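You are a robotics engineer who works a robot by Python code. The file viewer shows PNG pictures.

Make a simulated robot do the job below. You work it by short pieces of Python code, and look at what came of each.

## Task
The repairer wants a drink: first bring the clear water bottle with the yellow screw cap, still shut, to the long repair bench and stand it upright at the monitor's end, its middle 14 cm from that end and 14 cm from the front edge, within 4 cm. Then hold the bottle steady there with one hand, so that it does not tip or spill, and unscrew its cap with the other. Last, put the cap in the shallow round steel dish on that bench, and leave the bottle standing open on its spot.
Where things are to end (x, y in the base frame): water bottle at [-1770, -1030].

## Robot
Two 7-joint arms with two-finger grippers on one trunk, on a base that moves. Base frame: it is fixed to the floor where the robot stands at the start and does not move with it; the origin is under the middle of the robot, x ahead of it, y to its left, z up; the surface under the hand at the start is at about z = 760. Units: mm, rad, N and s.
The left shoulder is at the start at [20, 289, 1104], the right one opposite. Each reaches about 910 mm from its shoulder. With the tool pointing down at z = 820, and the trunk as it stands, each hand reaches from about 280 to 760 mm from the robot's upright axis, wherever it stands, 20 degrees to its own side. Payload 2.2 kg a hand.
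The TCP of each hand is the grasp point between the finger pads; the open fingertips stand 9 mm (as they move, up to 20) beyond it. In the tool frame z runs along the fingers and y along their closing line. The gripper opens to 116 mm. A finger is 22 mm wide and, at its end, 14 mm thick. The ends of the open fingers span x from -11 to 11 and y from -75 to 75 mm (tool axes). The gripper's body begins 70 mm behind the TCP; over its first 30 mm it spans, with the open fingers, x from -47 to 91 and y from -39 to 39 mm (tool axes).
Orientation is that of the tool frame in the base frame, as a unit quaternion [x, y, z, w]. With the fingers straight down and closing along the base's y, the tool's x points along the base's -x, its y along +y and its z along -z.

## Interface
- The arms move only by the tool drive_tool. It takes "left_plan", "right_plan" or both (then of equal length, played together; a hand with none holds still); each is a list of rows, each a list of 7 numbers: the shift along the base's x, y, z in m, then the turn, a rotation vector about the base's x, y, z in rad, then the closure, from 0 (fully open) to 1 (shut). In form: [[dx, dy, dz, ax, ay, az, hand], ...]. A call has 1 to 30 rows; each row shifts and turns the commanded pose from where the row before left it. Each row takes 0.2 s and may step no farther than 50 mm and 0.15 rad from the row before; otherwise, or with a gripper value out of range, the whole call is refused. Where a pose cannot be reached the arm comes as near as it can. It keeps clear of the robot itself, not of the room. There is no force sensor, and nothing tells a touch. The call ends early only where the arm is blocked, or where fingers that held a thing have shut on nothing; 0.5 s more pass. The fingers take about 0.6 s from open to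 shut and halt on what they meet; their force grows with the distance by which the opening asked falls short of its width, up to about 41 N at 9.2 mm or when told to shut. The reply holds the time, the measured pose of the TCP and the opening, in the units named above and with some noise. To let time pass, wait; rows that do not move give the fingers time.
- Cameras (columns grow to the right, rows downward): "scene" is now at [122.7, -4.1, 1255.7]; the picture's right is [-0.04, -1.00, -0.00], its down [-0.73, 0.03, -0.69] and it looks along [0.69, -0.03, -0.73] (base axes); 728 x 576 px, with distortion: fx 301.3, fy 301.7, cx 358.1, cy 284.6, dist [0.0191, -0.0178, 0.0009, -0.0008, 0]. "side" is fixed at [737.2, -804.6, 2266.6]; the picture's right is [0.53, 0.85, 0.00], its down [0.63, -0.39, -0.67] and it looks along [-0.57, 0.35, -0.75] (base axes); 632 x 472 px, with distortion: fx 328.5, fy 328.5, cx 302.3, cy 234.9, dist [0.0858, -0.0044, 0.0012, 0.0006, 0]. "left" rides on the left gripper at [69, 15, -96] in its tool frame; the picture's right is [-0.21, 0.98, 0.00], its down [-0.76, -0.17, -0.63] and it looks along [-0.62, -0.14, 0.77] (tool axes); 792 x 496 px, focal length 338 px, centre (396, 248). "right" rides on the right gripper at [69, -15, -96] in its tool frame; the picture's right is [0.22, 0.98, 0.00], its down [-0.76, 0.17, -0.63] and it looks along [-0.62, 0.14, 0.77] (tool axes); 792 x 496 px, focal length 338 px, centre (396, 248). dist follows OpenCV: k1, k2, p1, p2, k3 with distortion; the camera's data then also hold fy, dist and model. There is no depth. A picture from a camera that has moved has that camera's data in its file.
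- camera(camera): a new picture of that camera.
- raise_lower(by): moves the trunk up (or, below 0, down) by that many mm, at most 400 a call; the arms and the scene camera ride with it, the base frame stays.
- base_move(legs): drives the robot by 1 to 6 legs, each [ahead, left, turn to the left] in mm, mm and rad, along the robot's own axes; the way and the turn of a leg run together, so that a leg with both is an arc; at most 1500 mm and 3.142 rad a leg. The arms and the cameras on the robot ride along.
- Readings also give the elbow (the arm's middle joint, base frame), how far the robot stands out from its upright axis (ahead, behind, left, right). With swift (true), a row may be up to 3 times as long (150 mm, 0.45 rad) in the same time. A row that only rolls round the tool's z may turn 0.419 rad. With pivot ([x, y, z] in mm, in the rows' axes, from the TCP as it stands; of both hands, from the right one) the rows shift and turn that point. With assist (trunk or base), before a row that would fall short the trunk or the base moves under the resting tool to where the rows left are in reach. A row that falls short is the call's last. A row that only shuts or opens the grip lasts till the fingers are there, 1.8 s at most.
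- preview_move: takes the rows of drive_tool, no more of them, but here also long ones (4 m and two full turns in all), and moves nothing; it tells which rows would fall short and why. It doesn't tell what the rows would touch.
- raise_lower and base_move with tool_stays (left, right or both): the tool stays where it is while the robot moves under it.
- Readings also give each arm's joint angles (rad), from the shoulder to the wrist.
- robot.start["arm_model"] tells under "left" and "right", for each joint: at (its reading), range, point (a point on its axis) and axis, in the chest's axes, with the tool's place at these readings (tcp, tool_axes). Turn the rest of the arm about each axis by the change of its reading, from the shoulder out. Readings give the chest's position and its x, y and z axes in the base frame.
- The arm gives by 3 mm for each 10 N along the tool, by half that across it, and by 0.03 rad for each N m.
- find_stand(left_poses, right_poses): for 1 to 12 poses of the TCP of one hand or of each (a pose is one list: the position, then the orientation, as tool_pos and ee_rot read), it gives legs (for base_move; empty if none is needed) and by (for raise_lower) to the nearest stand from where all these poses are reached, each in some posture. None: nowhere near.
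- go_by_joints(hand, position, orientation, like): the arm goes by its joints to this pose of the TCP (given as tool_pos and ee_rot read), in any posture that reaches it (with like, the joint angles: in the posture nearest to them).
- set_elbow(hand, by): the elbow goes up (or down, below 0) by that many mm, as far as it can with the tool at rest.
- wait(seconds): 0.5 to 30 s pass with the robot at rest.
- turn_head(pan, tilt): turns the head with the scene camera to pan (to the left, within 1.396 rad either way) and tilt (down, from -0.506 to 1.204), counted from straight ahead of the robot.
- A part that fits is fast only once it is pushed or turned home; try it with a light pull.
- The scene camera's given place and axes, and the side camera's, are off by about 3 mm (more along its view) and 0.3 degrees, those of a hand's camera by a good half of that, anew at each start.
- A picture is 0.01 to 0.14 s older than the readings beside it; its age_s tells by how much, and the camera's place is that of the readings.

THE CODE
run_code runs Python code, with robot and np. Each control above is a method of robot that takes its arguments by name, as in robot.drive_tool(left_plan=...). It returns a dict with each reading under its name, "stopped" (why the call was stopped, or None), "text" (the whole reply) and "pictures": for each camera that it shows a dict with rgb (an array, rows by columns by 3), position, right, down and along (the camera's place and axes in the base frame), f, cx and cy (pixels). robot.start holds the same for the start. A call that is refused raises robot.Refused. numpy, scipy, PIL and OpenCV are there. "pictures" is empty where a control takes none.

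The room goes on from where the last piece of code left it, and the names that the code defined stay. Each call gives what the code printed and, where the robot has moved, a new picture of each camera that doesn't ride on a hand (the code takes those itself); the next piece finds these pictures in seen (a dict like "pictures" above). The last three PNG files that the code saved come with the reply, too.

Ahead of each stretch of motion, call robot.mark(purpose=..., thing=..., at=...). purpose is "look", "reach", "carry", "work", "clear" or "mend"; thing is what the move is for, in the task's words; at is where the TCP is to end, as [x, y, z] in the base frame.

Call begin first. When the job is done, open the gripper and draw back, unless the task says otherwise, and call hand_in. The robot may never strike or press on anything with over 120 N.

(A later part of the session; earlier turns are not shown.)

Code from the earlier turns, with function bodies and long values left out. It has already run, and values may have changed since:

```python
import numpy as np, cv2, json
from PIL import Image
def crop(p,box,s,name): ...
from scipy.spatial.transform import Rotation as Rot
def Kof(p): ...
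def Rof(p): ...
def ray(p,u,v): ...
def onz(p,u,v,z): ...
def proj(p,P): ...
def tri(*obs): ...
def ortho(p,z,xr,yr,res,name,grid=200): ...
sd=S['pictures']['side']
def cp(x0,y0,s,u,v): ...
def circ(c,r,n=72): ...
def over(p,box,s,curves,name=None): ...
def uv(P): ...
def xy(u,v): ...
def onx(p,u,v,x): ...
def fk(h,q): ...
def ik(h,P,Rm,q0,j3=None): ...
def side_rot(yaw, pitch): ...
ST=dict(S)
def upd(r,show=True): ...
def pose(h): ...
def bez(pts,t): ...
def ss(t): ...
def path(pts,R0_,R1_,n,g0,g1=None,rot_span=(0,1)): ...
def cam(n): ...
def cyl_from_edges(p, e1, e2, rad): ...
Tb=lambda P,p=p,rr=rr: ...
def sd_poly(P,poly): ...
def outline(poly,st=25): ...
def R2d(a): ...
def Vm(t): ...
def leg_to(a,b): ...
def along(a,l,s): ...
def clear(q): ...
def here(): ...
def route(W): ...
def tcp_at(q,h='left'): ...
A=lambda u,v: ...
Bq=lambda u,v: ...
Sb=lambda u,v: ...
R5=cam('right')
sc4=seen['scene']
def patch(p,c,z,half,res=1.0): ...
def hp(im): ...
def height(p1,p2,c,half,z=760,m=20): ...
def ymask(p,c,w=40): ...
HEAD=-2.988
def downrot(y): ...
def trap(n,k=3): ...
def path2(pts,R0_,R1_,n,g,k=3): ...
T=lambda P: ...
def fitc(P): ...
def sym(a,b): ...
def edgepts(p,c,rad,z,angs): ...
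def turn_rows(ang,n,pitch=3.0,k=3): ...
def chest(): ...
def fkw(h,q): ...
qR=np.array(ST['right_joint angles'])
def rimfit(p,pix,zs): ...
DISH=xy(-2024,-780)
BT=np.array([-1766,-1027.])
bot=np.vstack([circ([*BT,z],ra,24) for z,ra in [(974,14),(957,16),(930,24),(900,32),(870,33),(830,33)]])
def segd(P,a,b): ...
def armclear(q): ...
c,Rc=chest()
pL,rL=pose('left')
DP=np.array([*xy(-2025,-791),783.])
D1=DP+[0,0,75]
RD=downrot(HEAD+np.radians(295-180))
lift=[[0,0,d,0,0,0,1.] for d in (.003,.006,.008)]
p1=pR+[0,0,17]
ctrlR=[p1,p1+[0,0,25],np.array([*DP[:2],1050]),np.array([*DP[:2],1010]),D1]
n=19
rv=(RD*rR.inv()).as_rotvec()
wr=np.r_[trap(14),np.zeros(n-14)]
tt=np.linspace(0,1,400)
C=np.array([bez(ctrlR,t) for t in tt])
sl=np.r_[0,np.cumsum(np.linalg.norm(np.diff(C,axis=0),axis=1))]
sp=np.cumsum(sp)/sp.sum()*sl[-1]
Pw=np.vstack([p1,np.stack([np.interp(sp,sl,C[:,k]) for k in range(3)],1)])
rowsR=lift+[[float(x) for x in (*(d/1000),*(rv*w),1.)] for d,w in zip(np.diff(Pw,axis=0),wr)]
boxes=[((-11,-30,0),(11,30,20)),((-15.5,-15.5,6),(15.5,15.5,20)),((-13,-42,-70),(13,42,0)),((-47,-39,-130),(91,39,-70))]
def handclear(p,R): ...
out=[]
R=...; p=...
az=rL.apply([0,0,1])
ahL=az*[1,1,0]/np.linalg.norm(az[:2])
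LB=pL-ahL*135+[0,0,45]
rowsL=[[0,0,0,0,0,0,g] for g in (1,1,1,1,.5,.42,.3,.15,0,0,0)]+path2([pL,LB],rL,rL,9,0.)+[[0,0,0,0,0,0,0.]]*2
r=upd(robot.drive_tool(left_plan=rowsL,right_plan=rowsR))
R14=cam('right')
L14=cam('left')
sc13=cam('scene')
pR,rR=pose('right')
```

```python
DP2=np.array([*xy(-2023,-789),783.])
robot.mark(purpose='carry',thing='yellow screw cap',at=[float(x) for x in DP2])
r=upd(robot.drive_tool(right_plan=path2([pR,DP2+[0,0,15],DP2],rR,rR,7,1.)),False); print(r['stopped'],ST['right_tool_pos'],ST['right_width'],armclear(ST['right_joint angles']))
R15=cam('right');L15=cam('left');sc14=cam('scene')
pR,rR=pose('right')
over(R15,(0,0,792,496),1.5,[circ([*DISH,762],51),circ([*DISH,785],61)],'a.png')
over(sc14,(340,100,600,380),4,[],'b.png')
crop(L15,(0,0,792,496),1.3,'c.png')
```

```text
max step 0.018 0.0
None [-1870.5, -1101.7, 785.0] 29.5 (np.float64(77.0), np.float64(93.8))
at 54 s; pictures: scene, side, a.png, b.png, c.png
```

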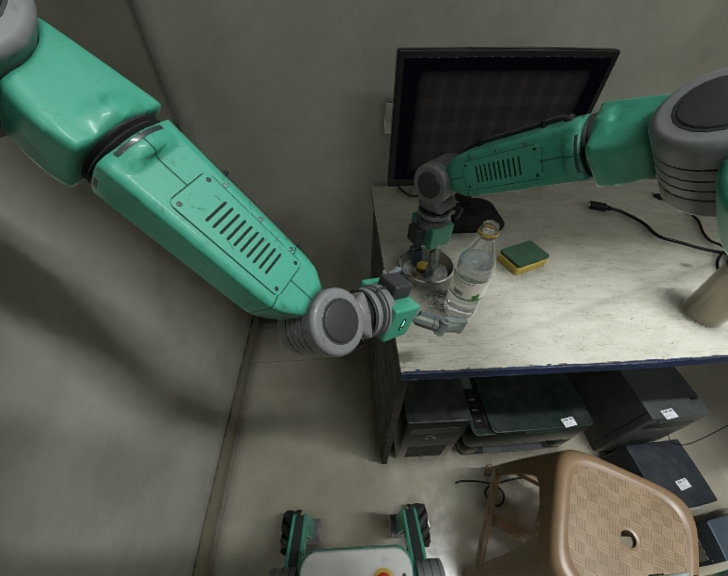

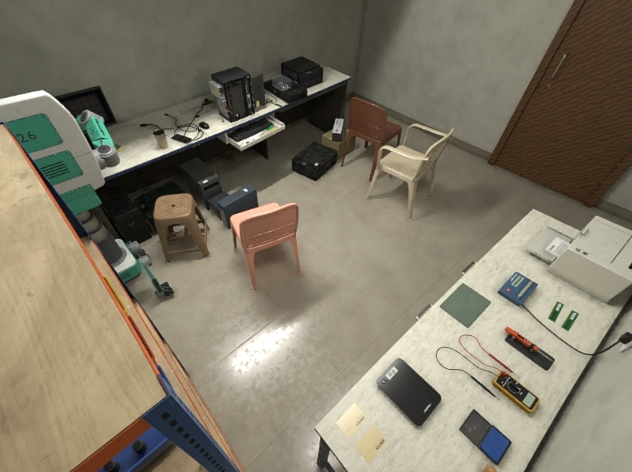

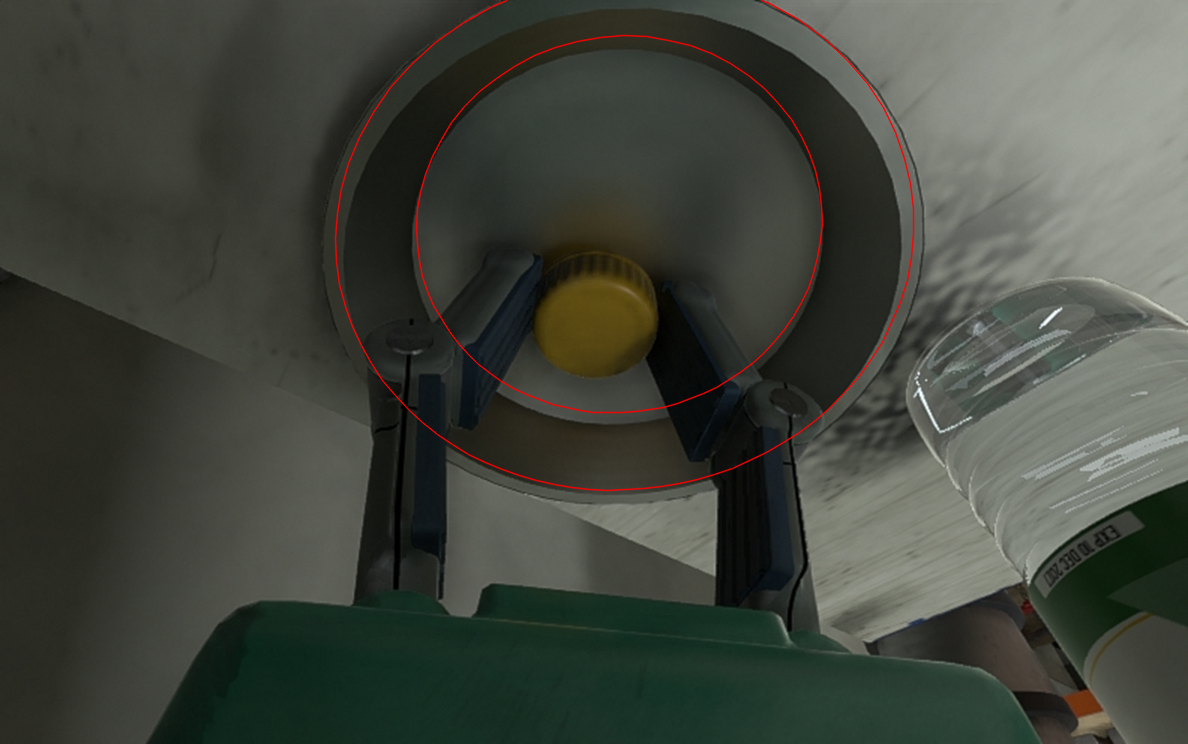

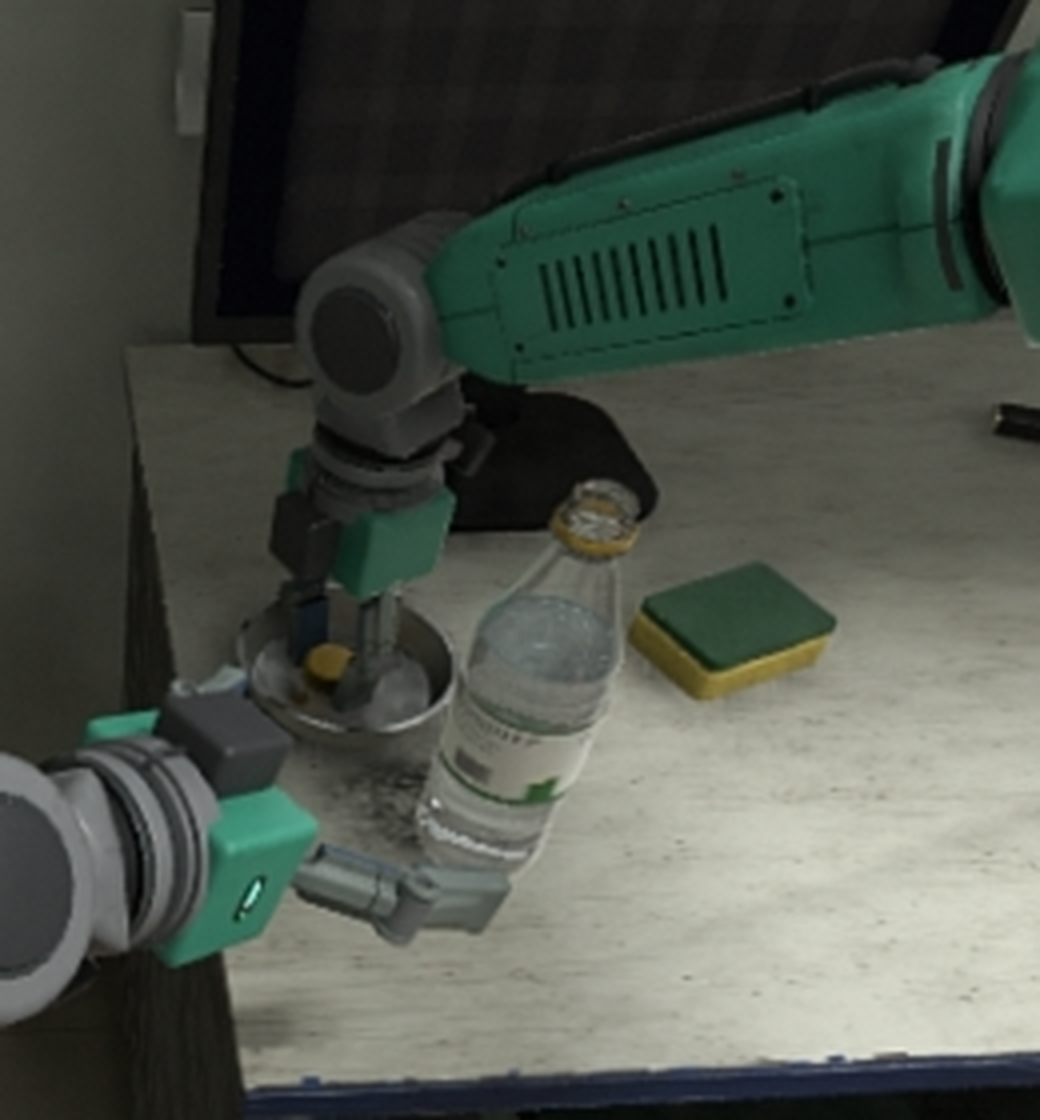

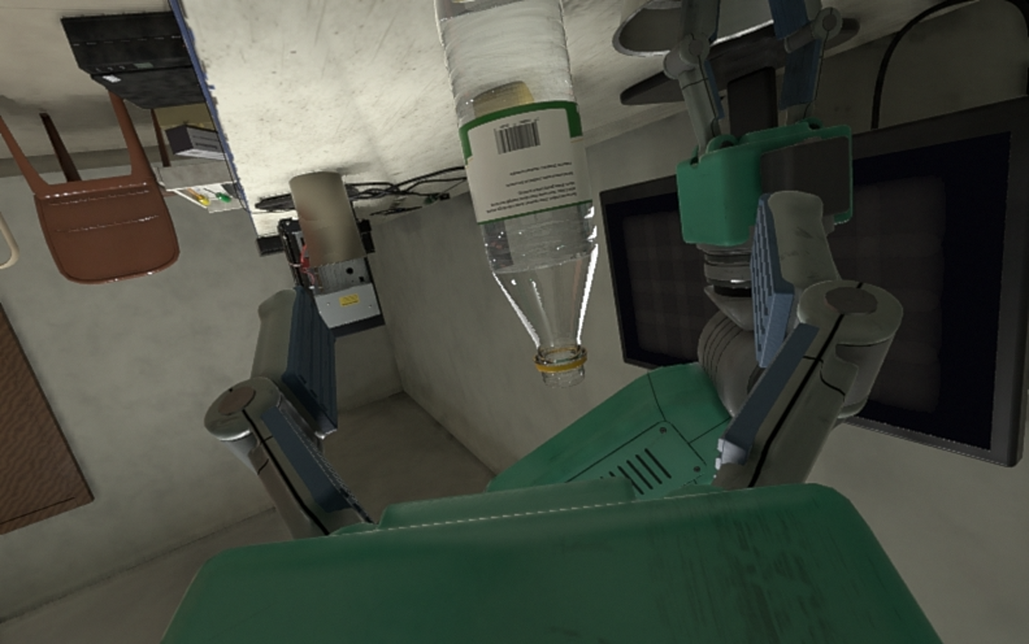

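```python
UPP=np.array([*xy(-1995,-790),1070.])
robot.mark(purpose='clear',thing='yellow screw cap',at=[float(x) for x in UPP])
rows=[[0,0,0,0,0,0,.63]]*2+path2([pR,pR+[0,0,150],pR+[0,0,260],UPP],rR,rR,14,[.63]*8+[.4,.2,0,0,0,0])
r=upd(robot.drive_tool(right_plan=rows)); print(r['stopped'])
R16=cam('right');L16=cam('left');sc15=cam('scene')
over(sc15,(370,190,570,390),5,[circ([-1770,-1030,760],40),[[-1770,-1030,972]]],'a.png')
crop(R16,(0,0,792,496),1.5,'b.png');crop(L16,(0,0,792,496),1.3,'c.png')
X,e=tri((sc15,*cp(340,100,4,596,527)),(L16,561/1.3-.5,361/1.3-.5));print('neck ring',X,e,'from front/end',-1770-uv(X)[0],uv(X)[1]+874)
```

```text
max step 0.0359 0.0
time: 57.6
left_tool_pos: [-1672.3, -1122.4, 891.0]
left_ee_rot: [0.779, -0.327, -0.493, -0.209]
left_width: 114.4
left_joint angles: [2.007, -0.051, 0.806, 2.061, -0.084, 0.833, -0.77]
left_elbow: [-1538.4, -1478.6, 1236.6]
right_tool_pos: [-1843.9, -1097.4, 1067.5]
right_ee_rot: [0.47, 0.883, 0.001, 0.001]
right_width: 114.6
right_joint angles: [2.187, 0.298, 0.972, 1.215, -0.887, -1.463, -1.312]
right_elbow: [-1600.5, -862.9, 1293.6]
right joints allow a turn about the tool's z of: [4.887, -1.745]
trunk travel left (down, up): [-247.0, 243.0]
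robot x, y, heading: [-1223.1, -1177.3, -2.988]
stands out: [672.0, 310.0, 354.0, 457.0]
chest position: [-1229.9, -1178.2, 1103.0]
chest axes: [[-0.9879, -0.1552, -0.0047], [0.1552, -0.9879, 0.0012], [-0.0048, 0.0004, 1.0]]
head pan, tilt: [-0.044, 0.812]
None
neck ring [-1769.191 -1026.386   957.278] [0.4, 0.4] from front/end 140.11607643757134 142.58814010707943
at 58 s; pictures: scene, side, a.png, b.png, c.png
```

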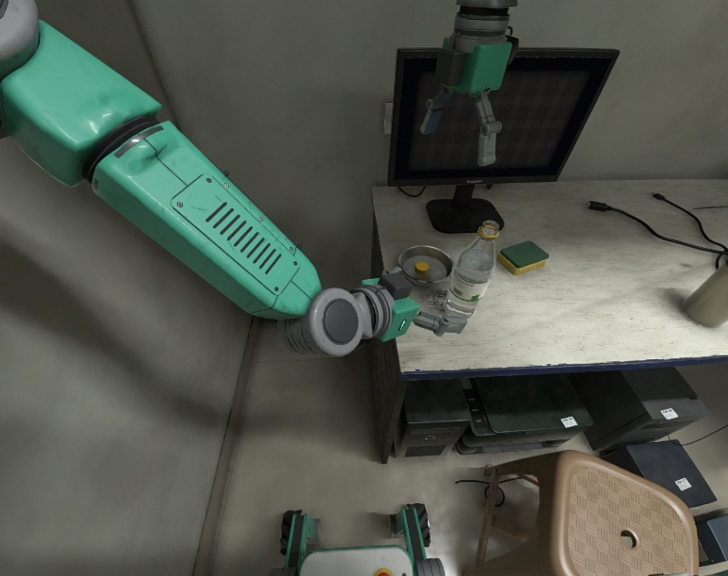

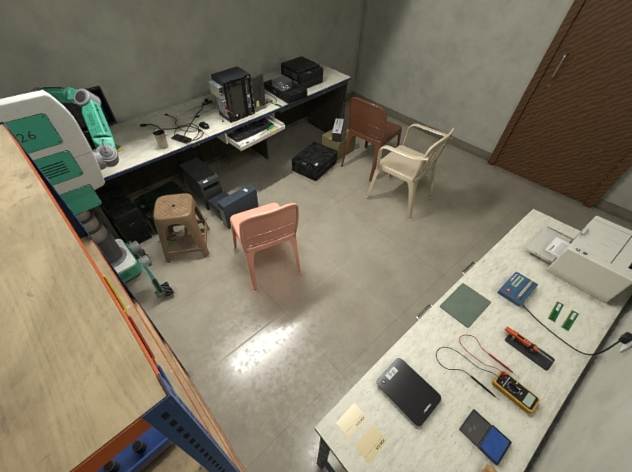

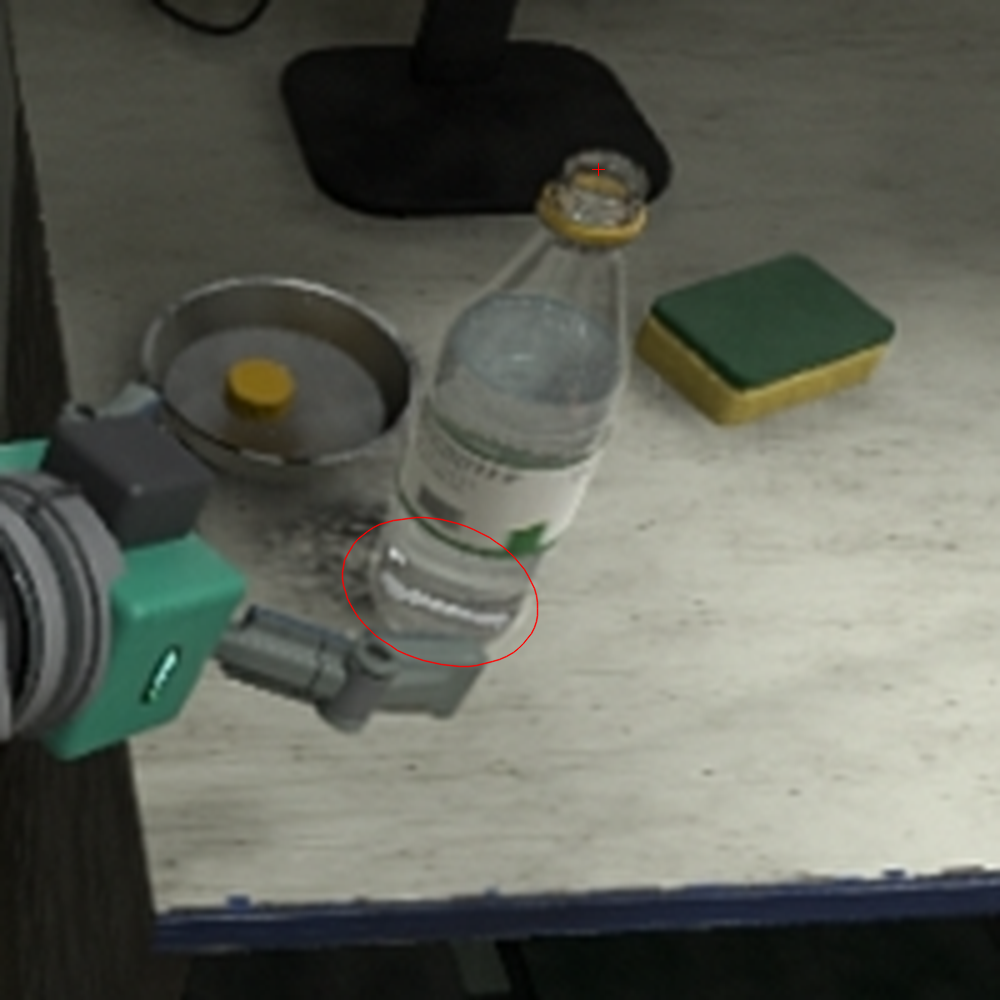

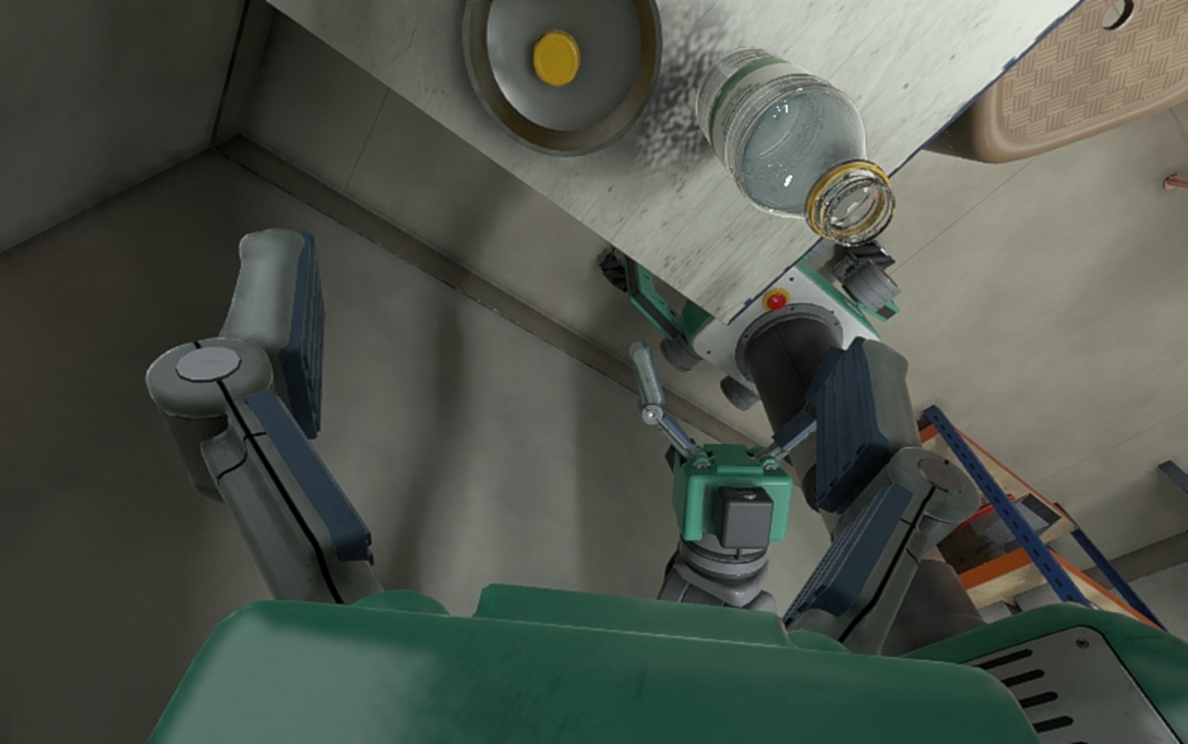

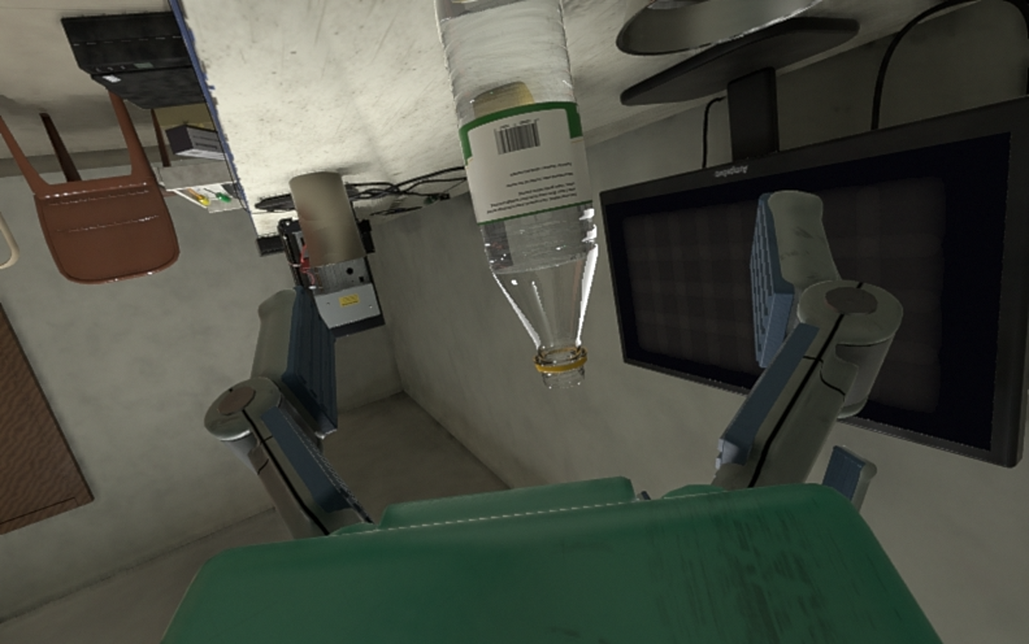

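```python
rimfit(sc4,[cp(385,230,8,u,v) for u,v in [(118,260),(553,300),(310,131),(375,423),(200,152),(490,195),(500,385),(220,385)]],(785,))
rimfit(sc15,[cp(370,190,5,u,v) for u,v in [(144,358),(413,380),(265,281),(295,461),(195,294),(370,314),(380,438),(205,437)]],(785,))
Image.fromarray(np.hstack([over(sc4,(380,190,560,330),4,[]),over(sc15,(380,190,560,330),4,[])])).save('a.png')
Image.fromarray(np.hstack([sd['rgb'],seen['side']['rgb']])).save('b.png')
```

```text
785 [-1873.025 -1095.161] [-2023.58   -782.766] 61.3
785 [-1874.695 -1097.278] [-2025.566  -784.59 ] 60.8
at 58 s; pictures: a.png, b.png
```

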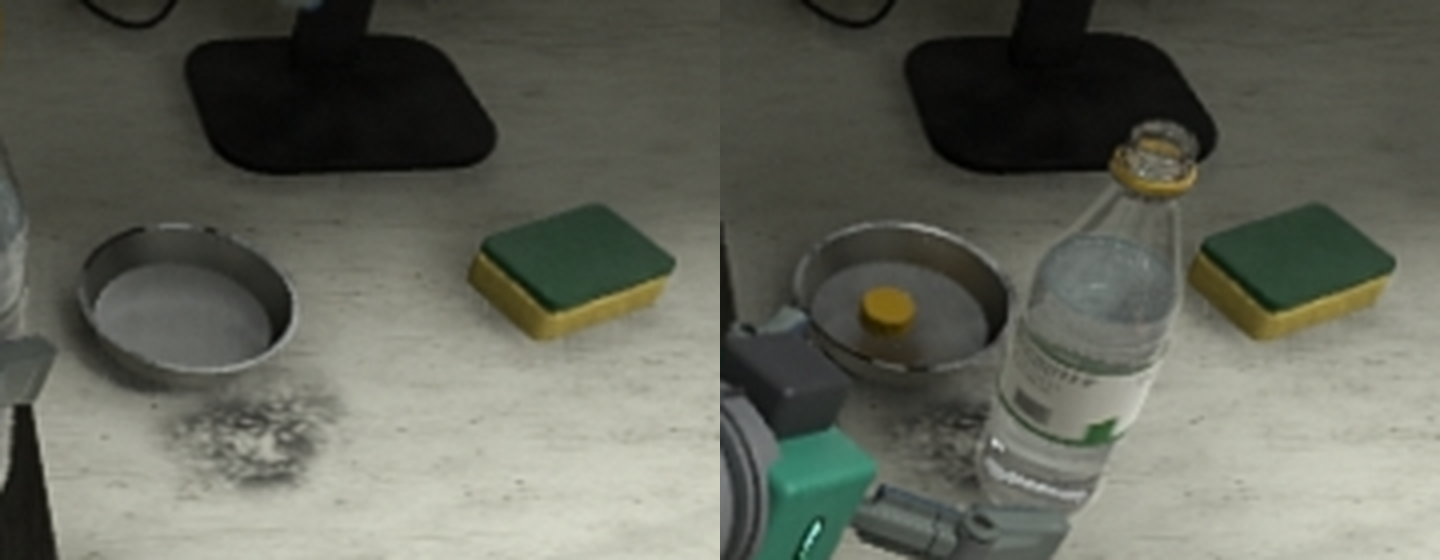

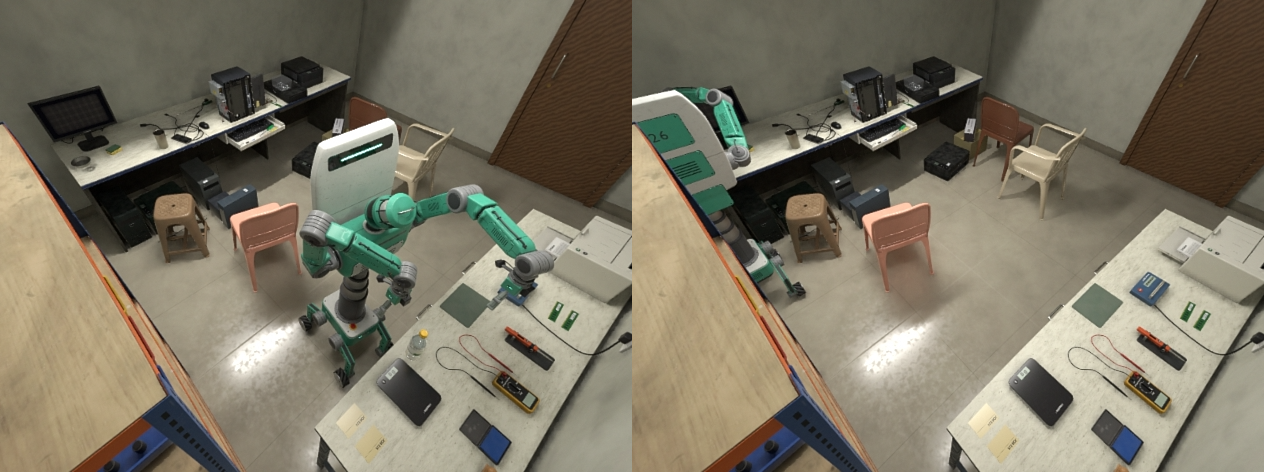

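Request:
hand_in()

```text
Handed in.
```

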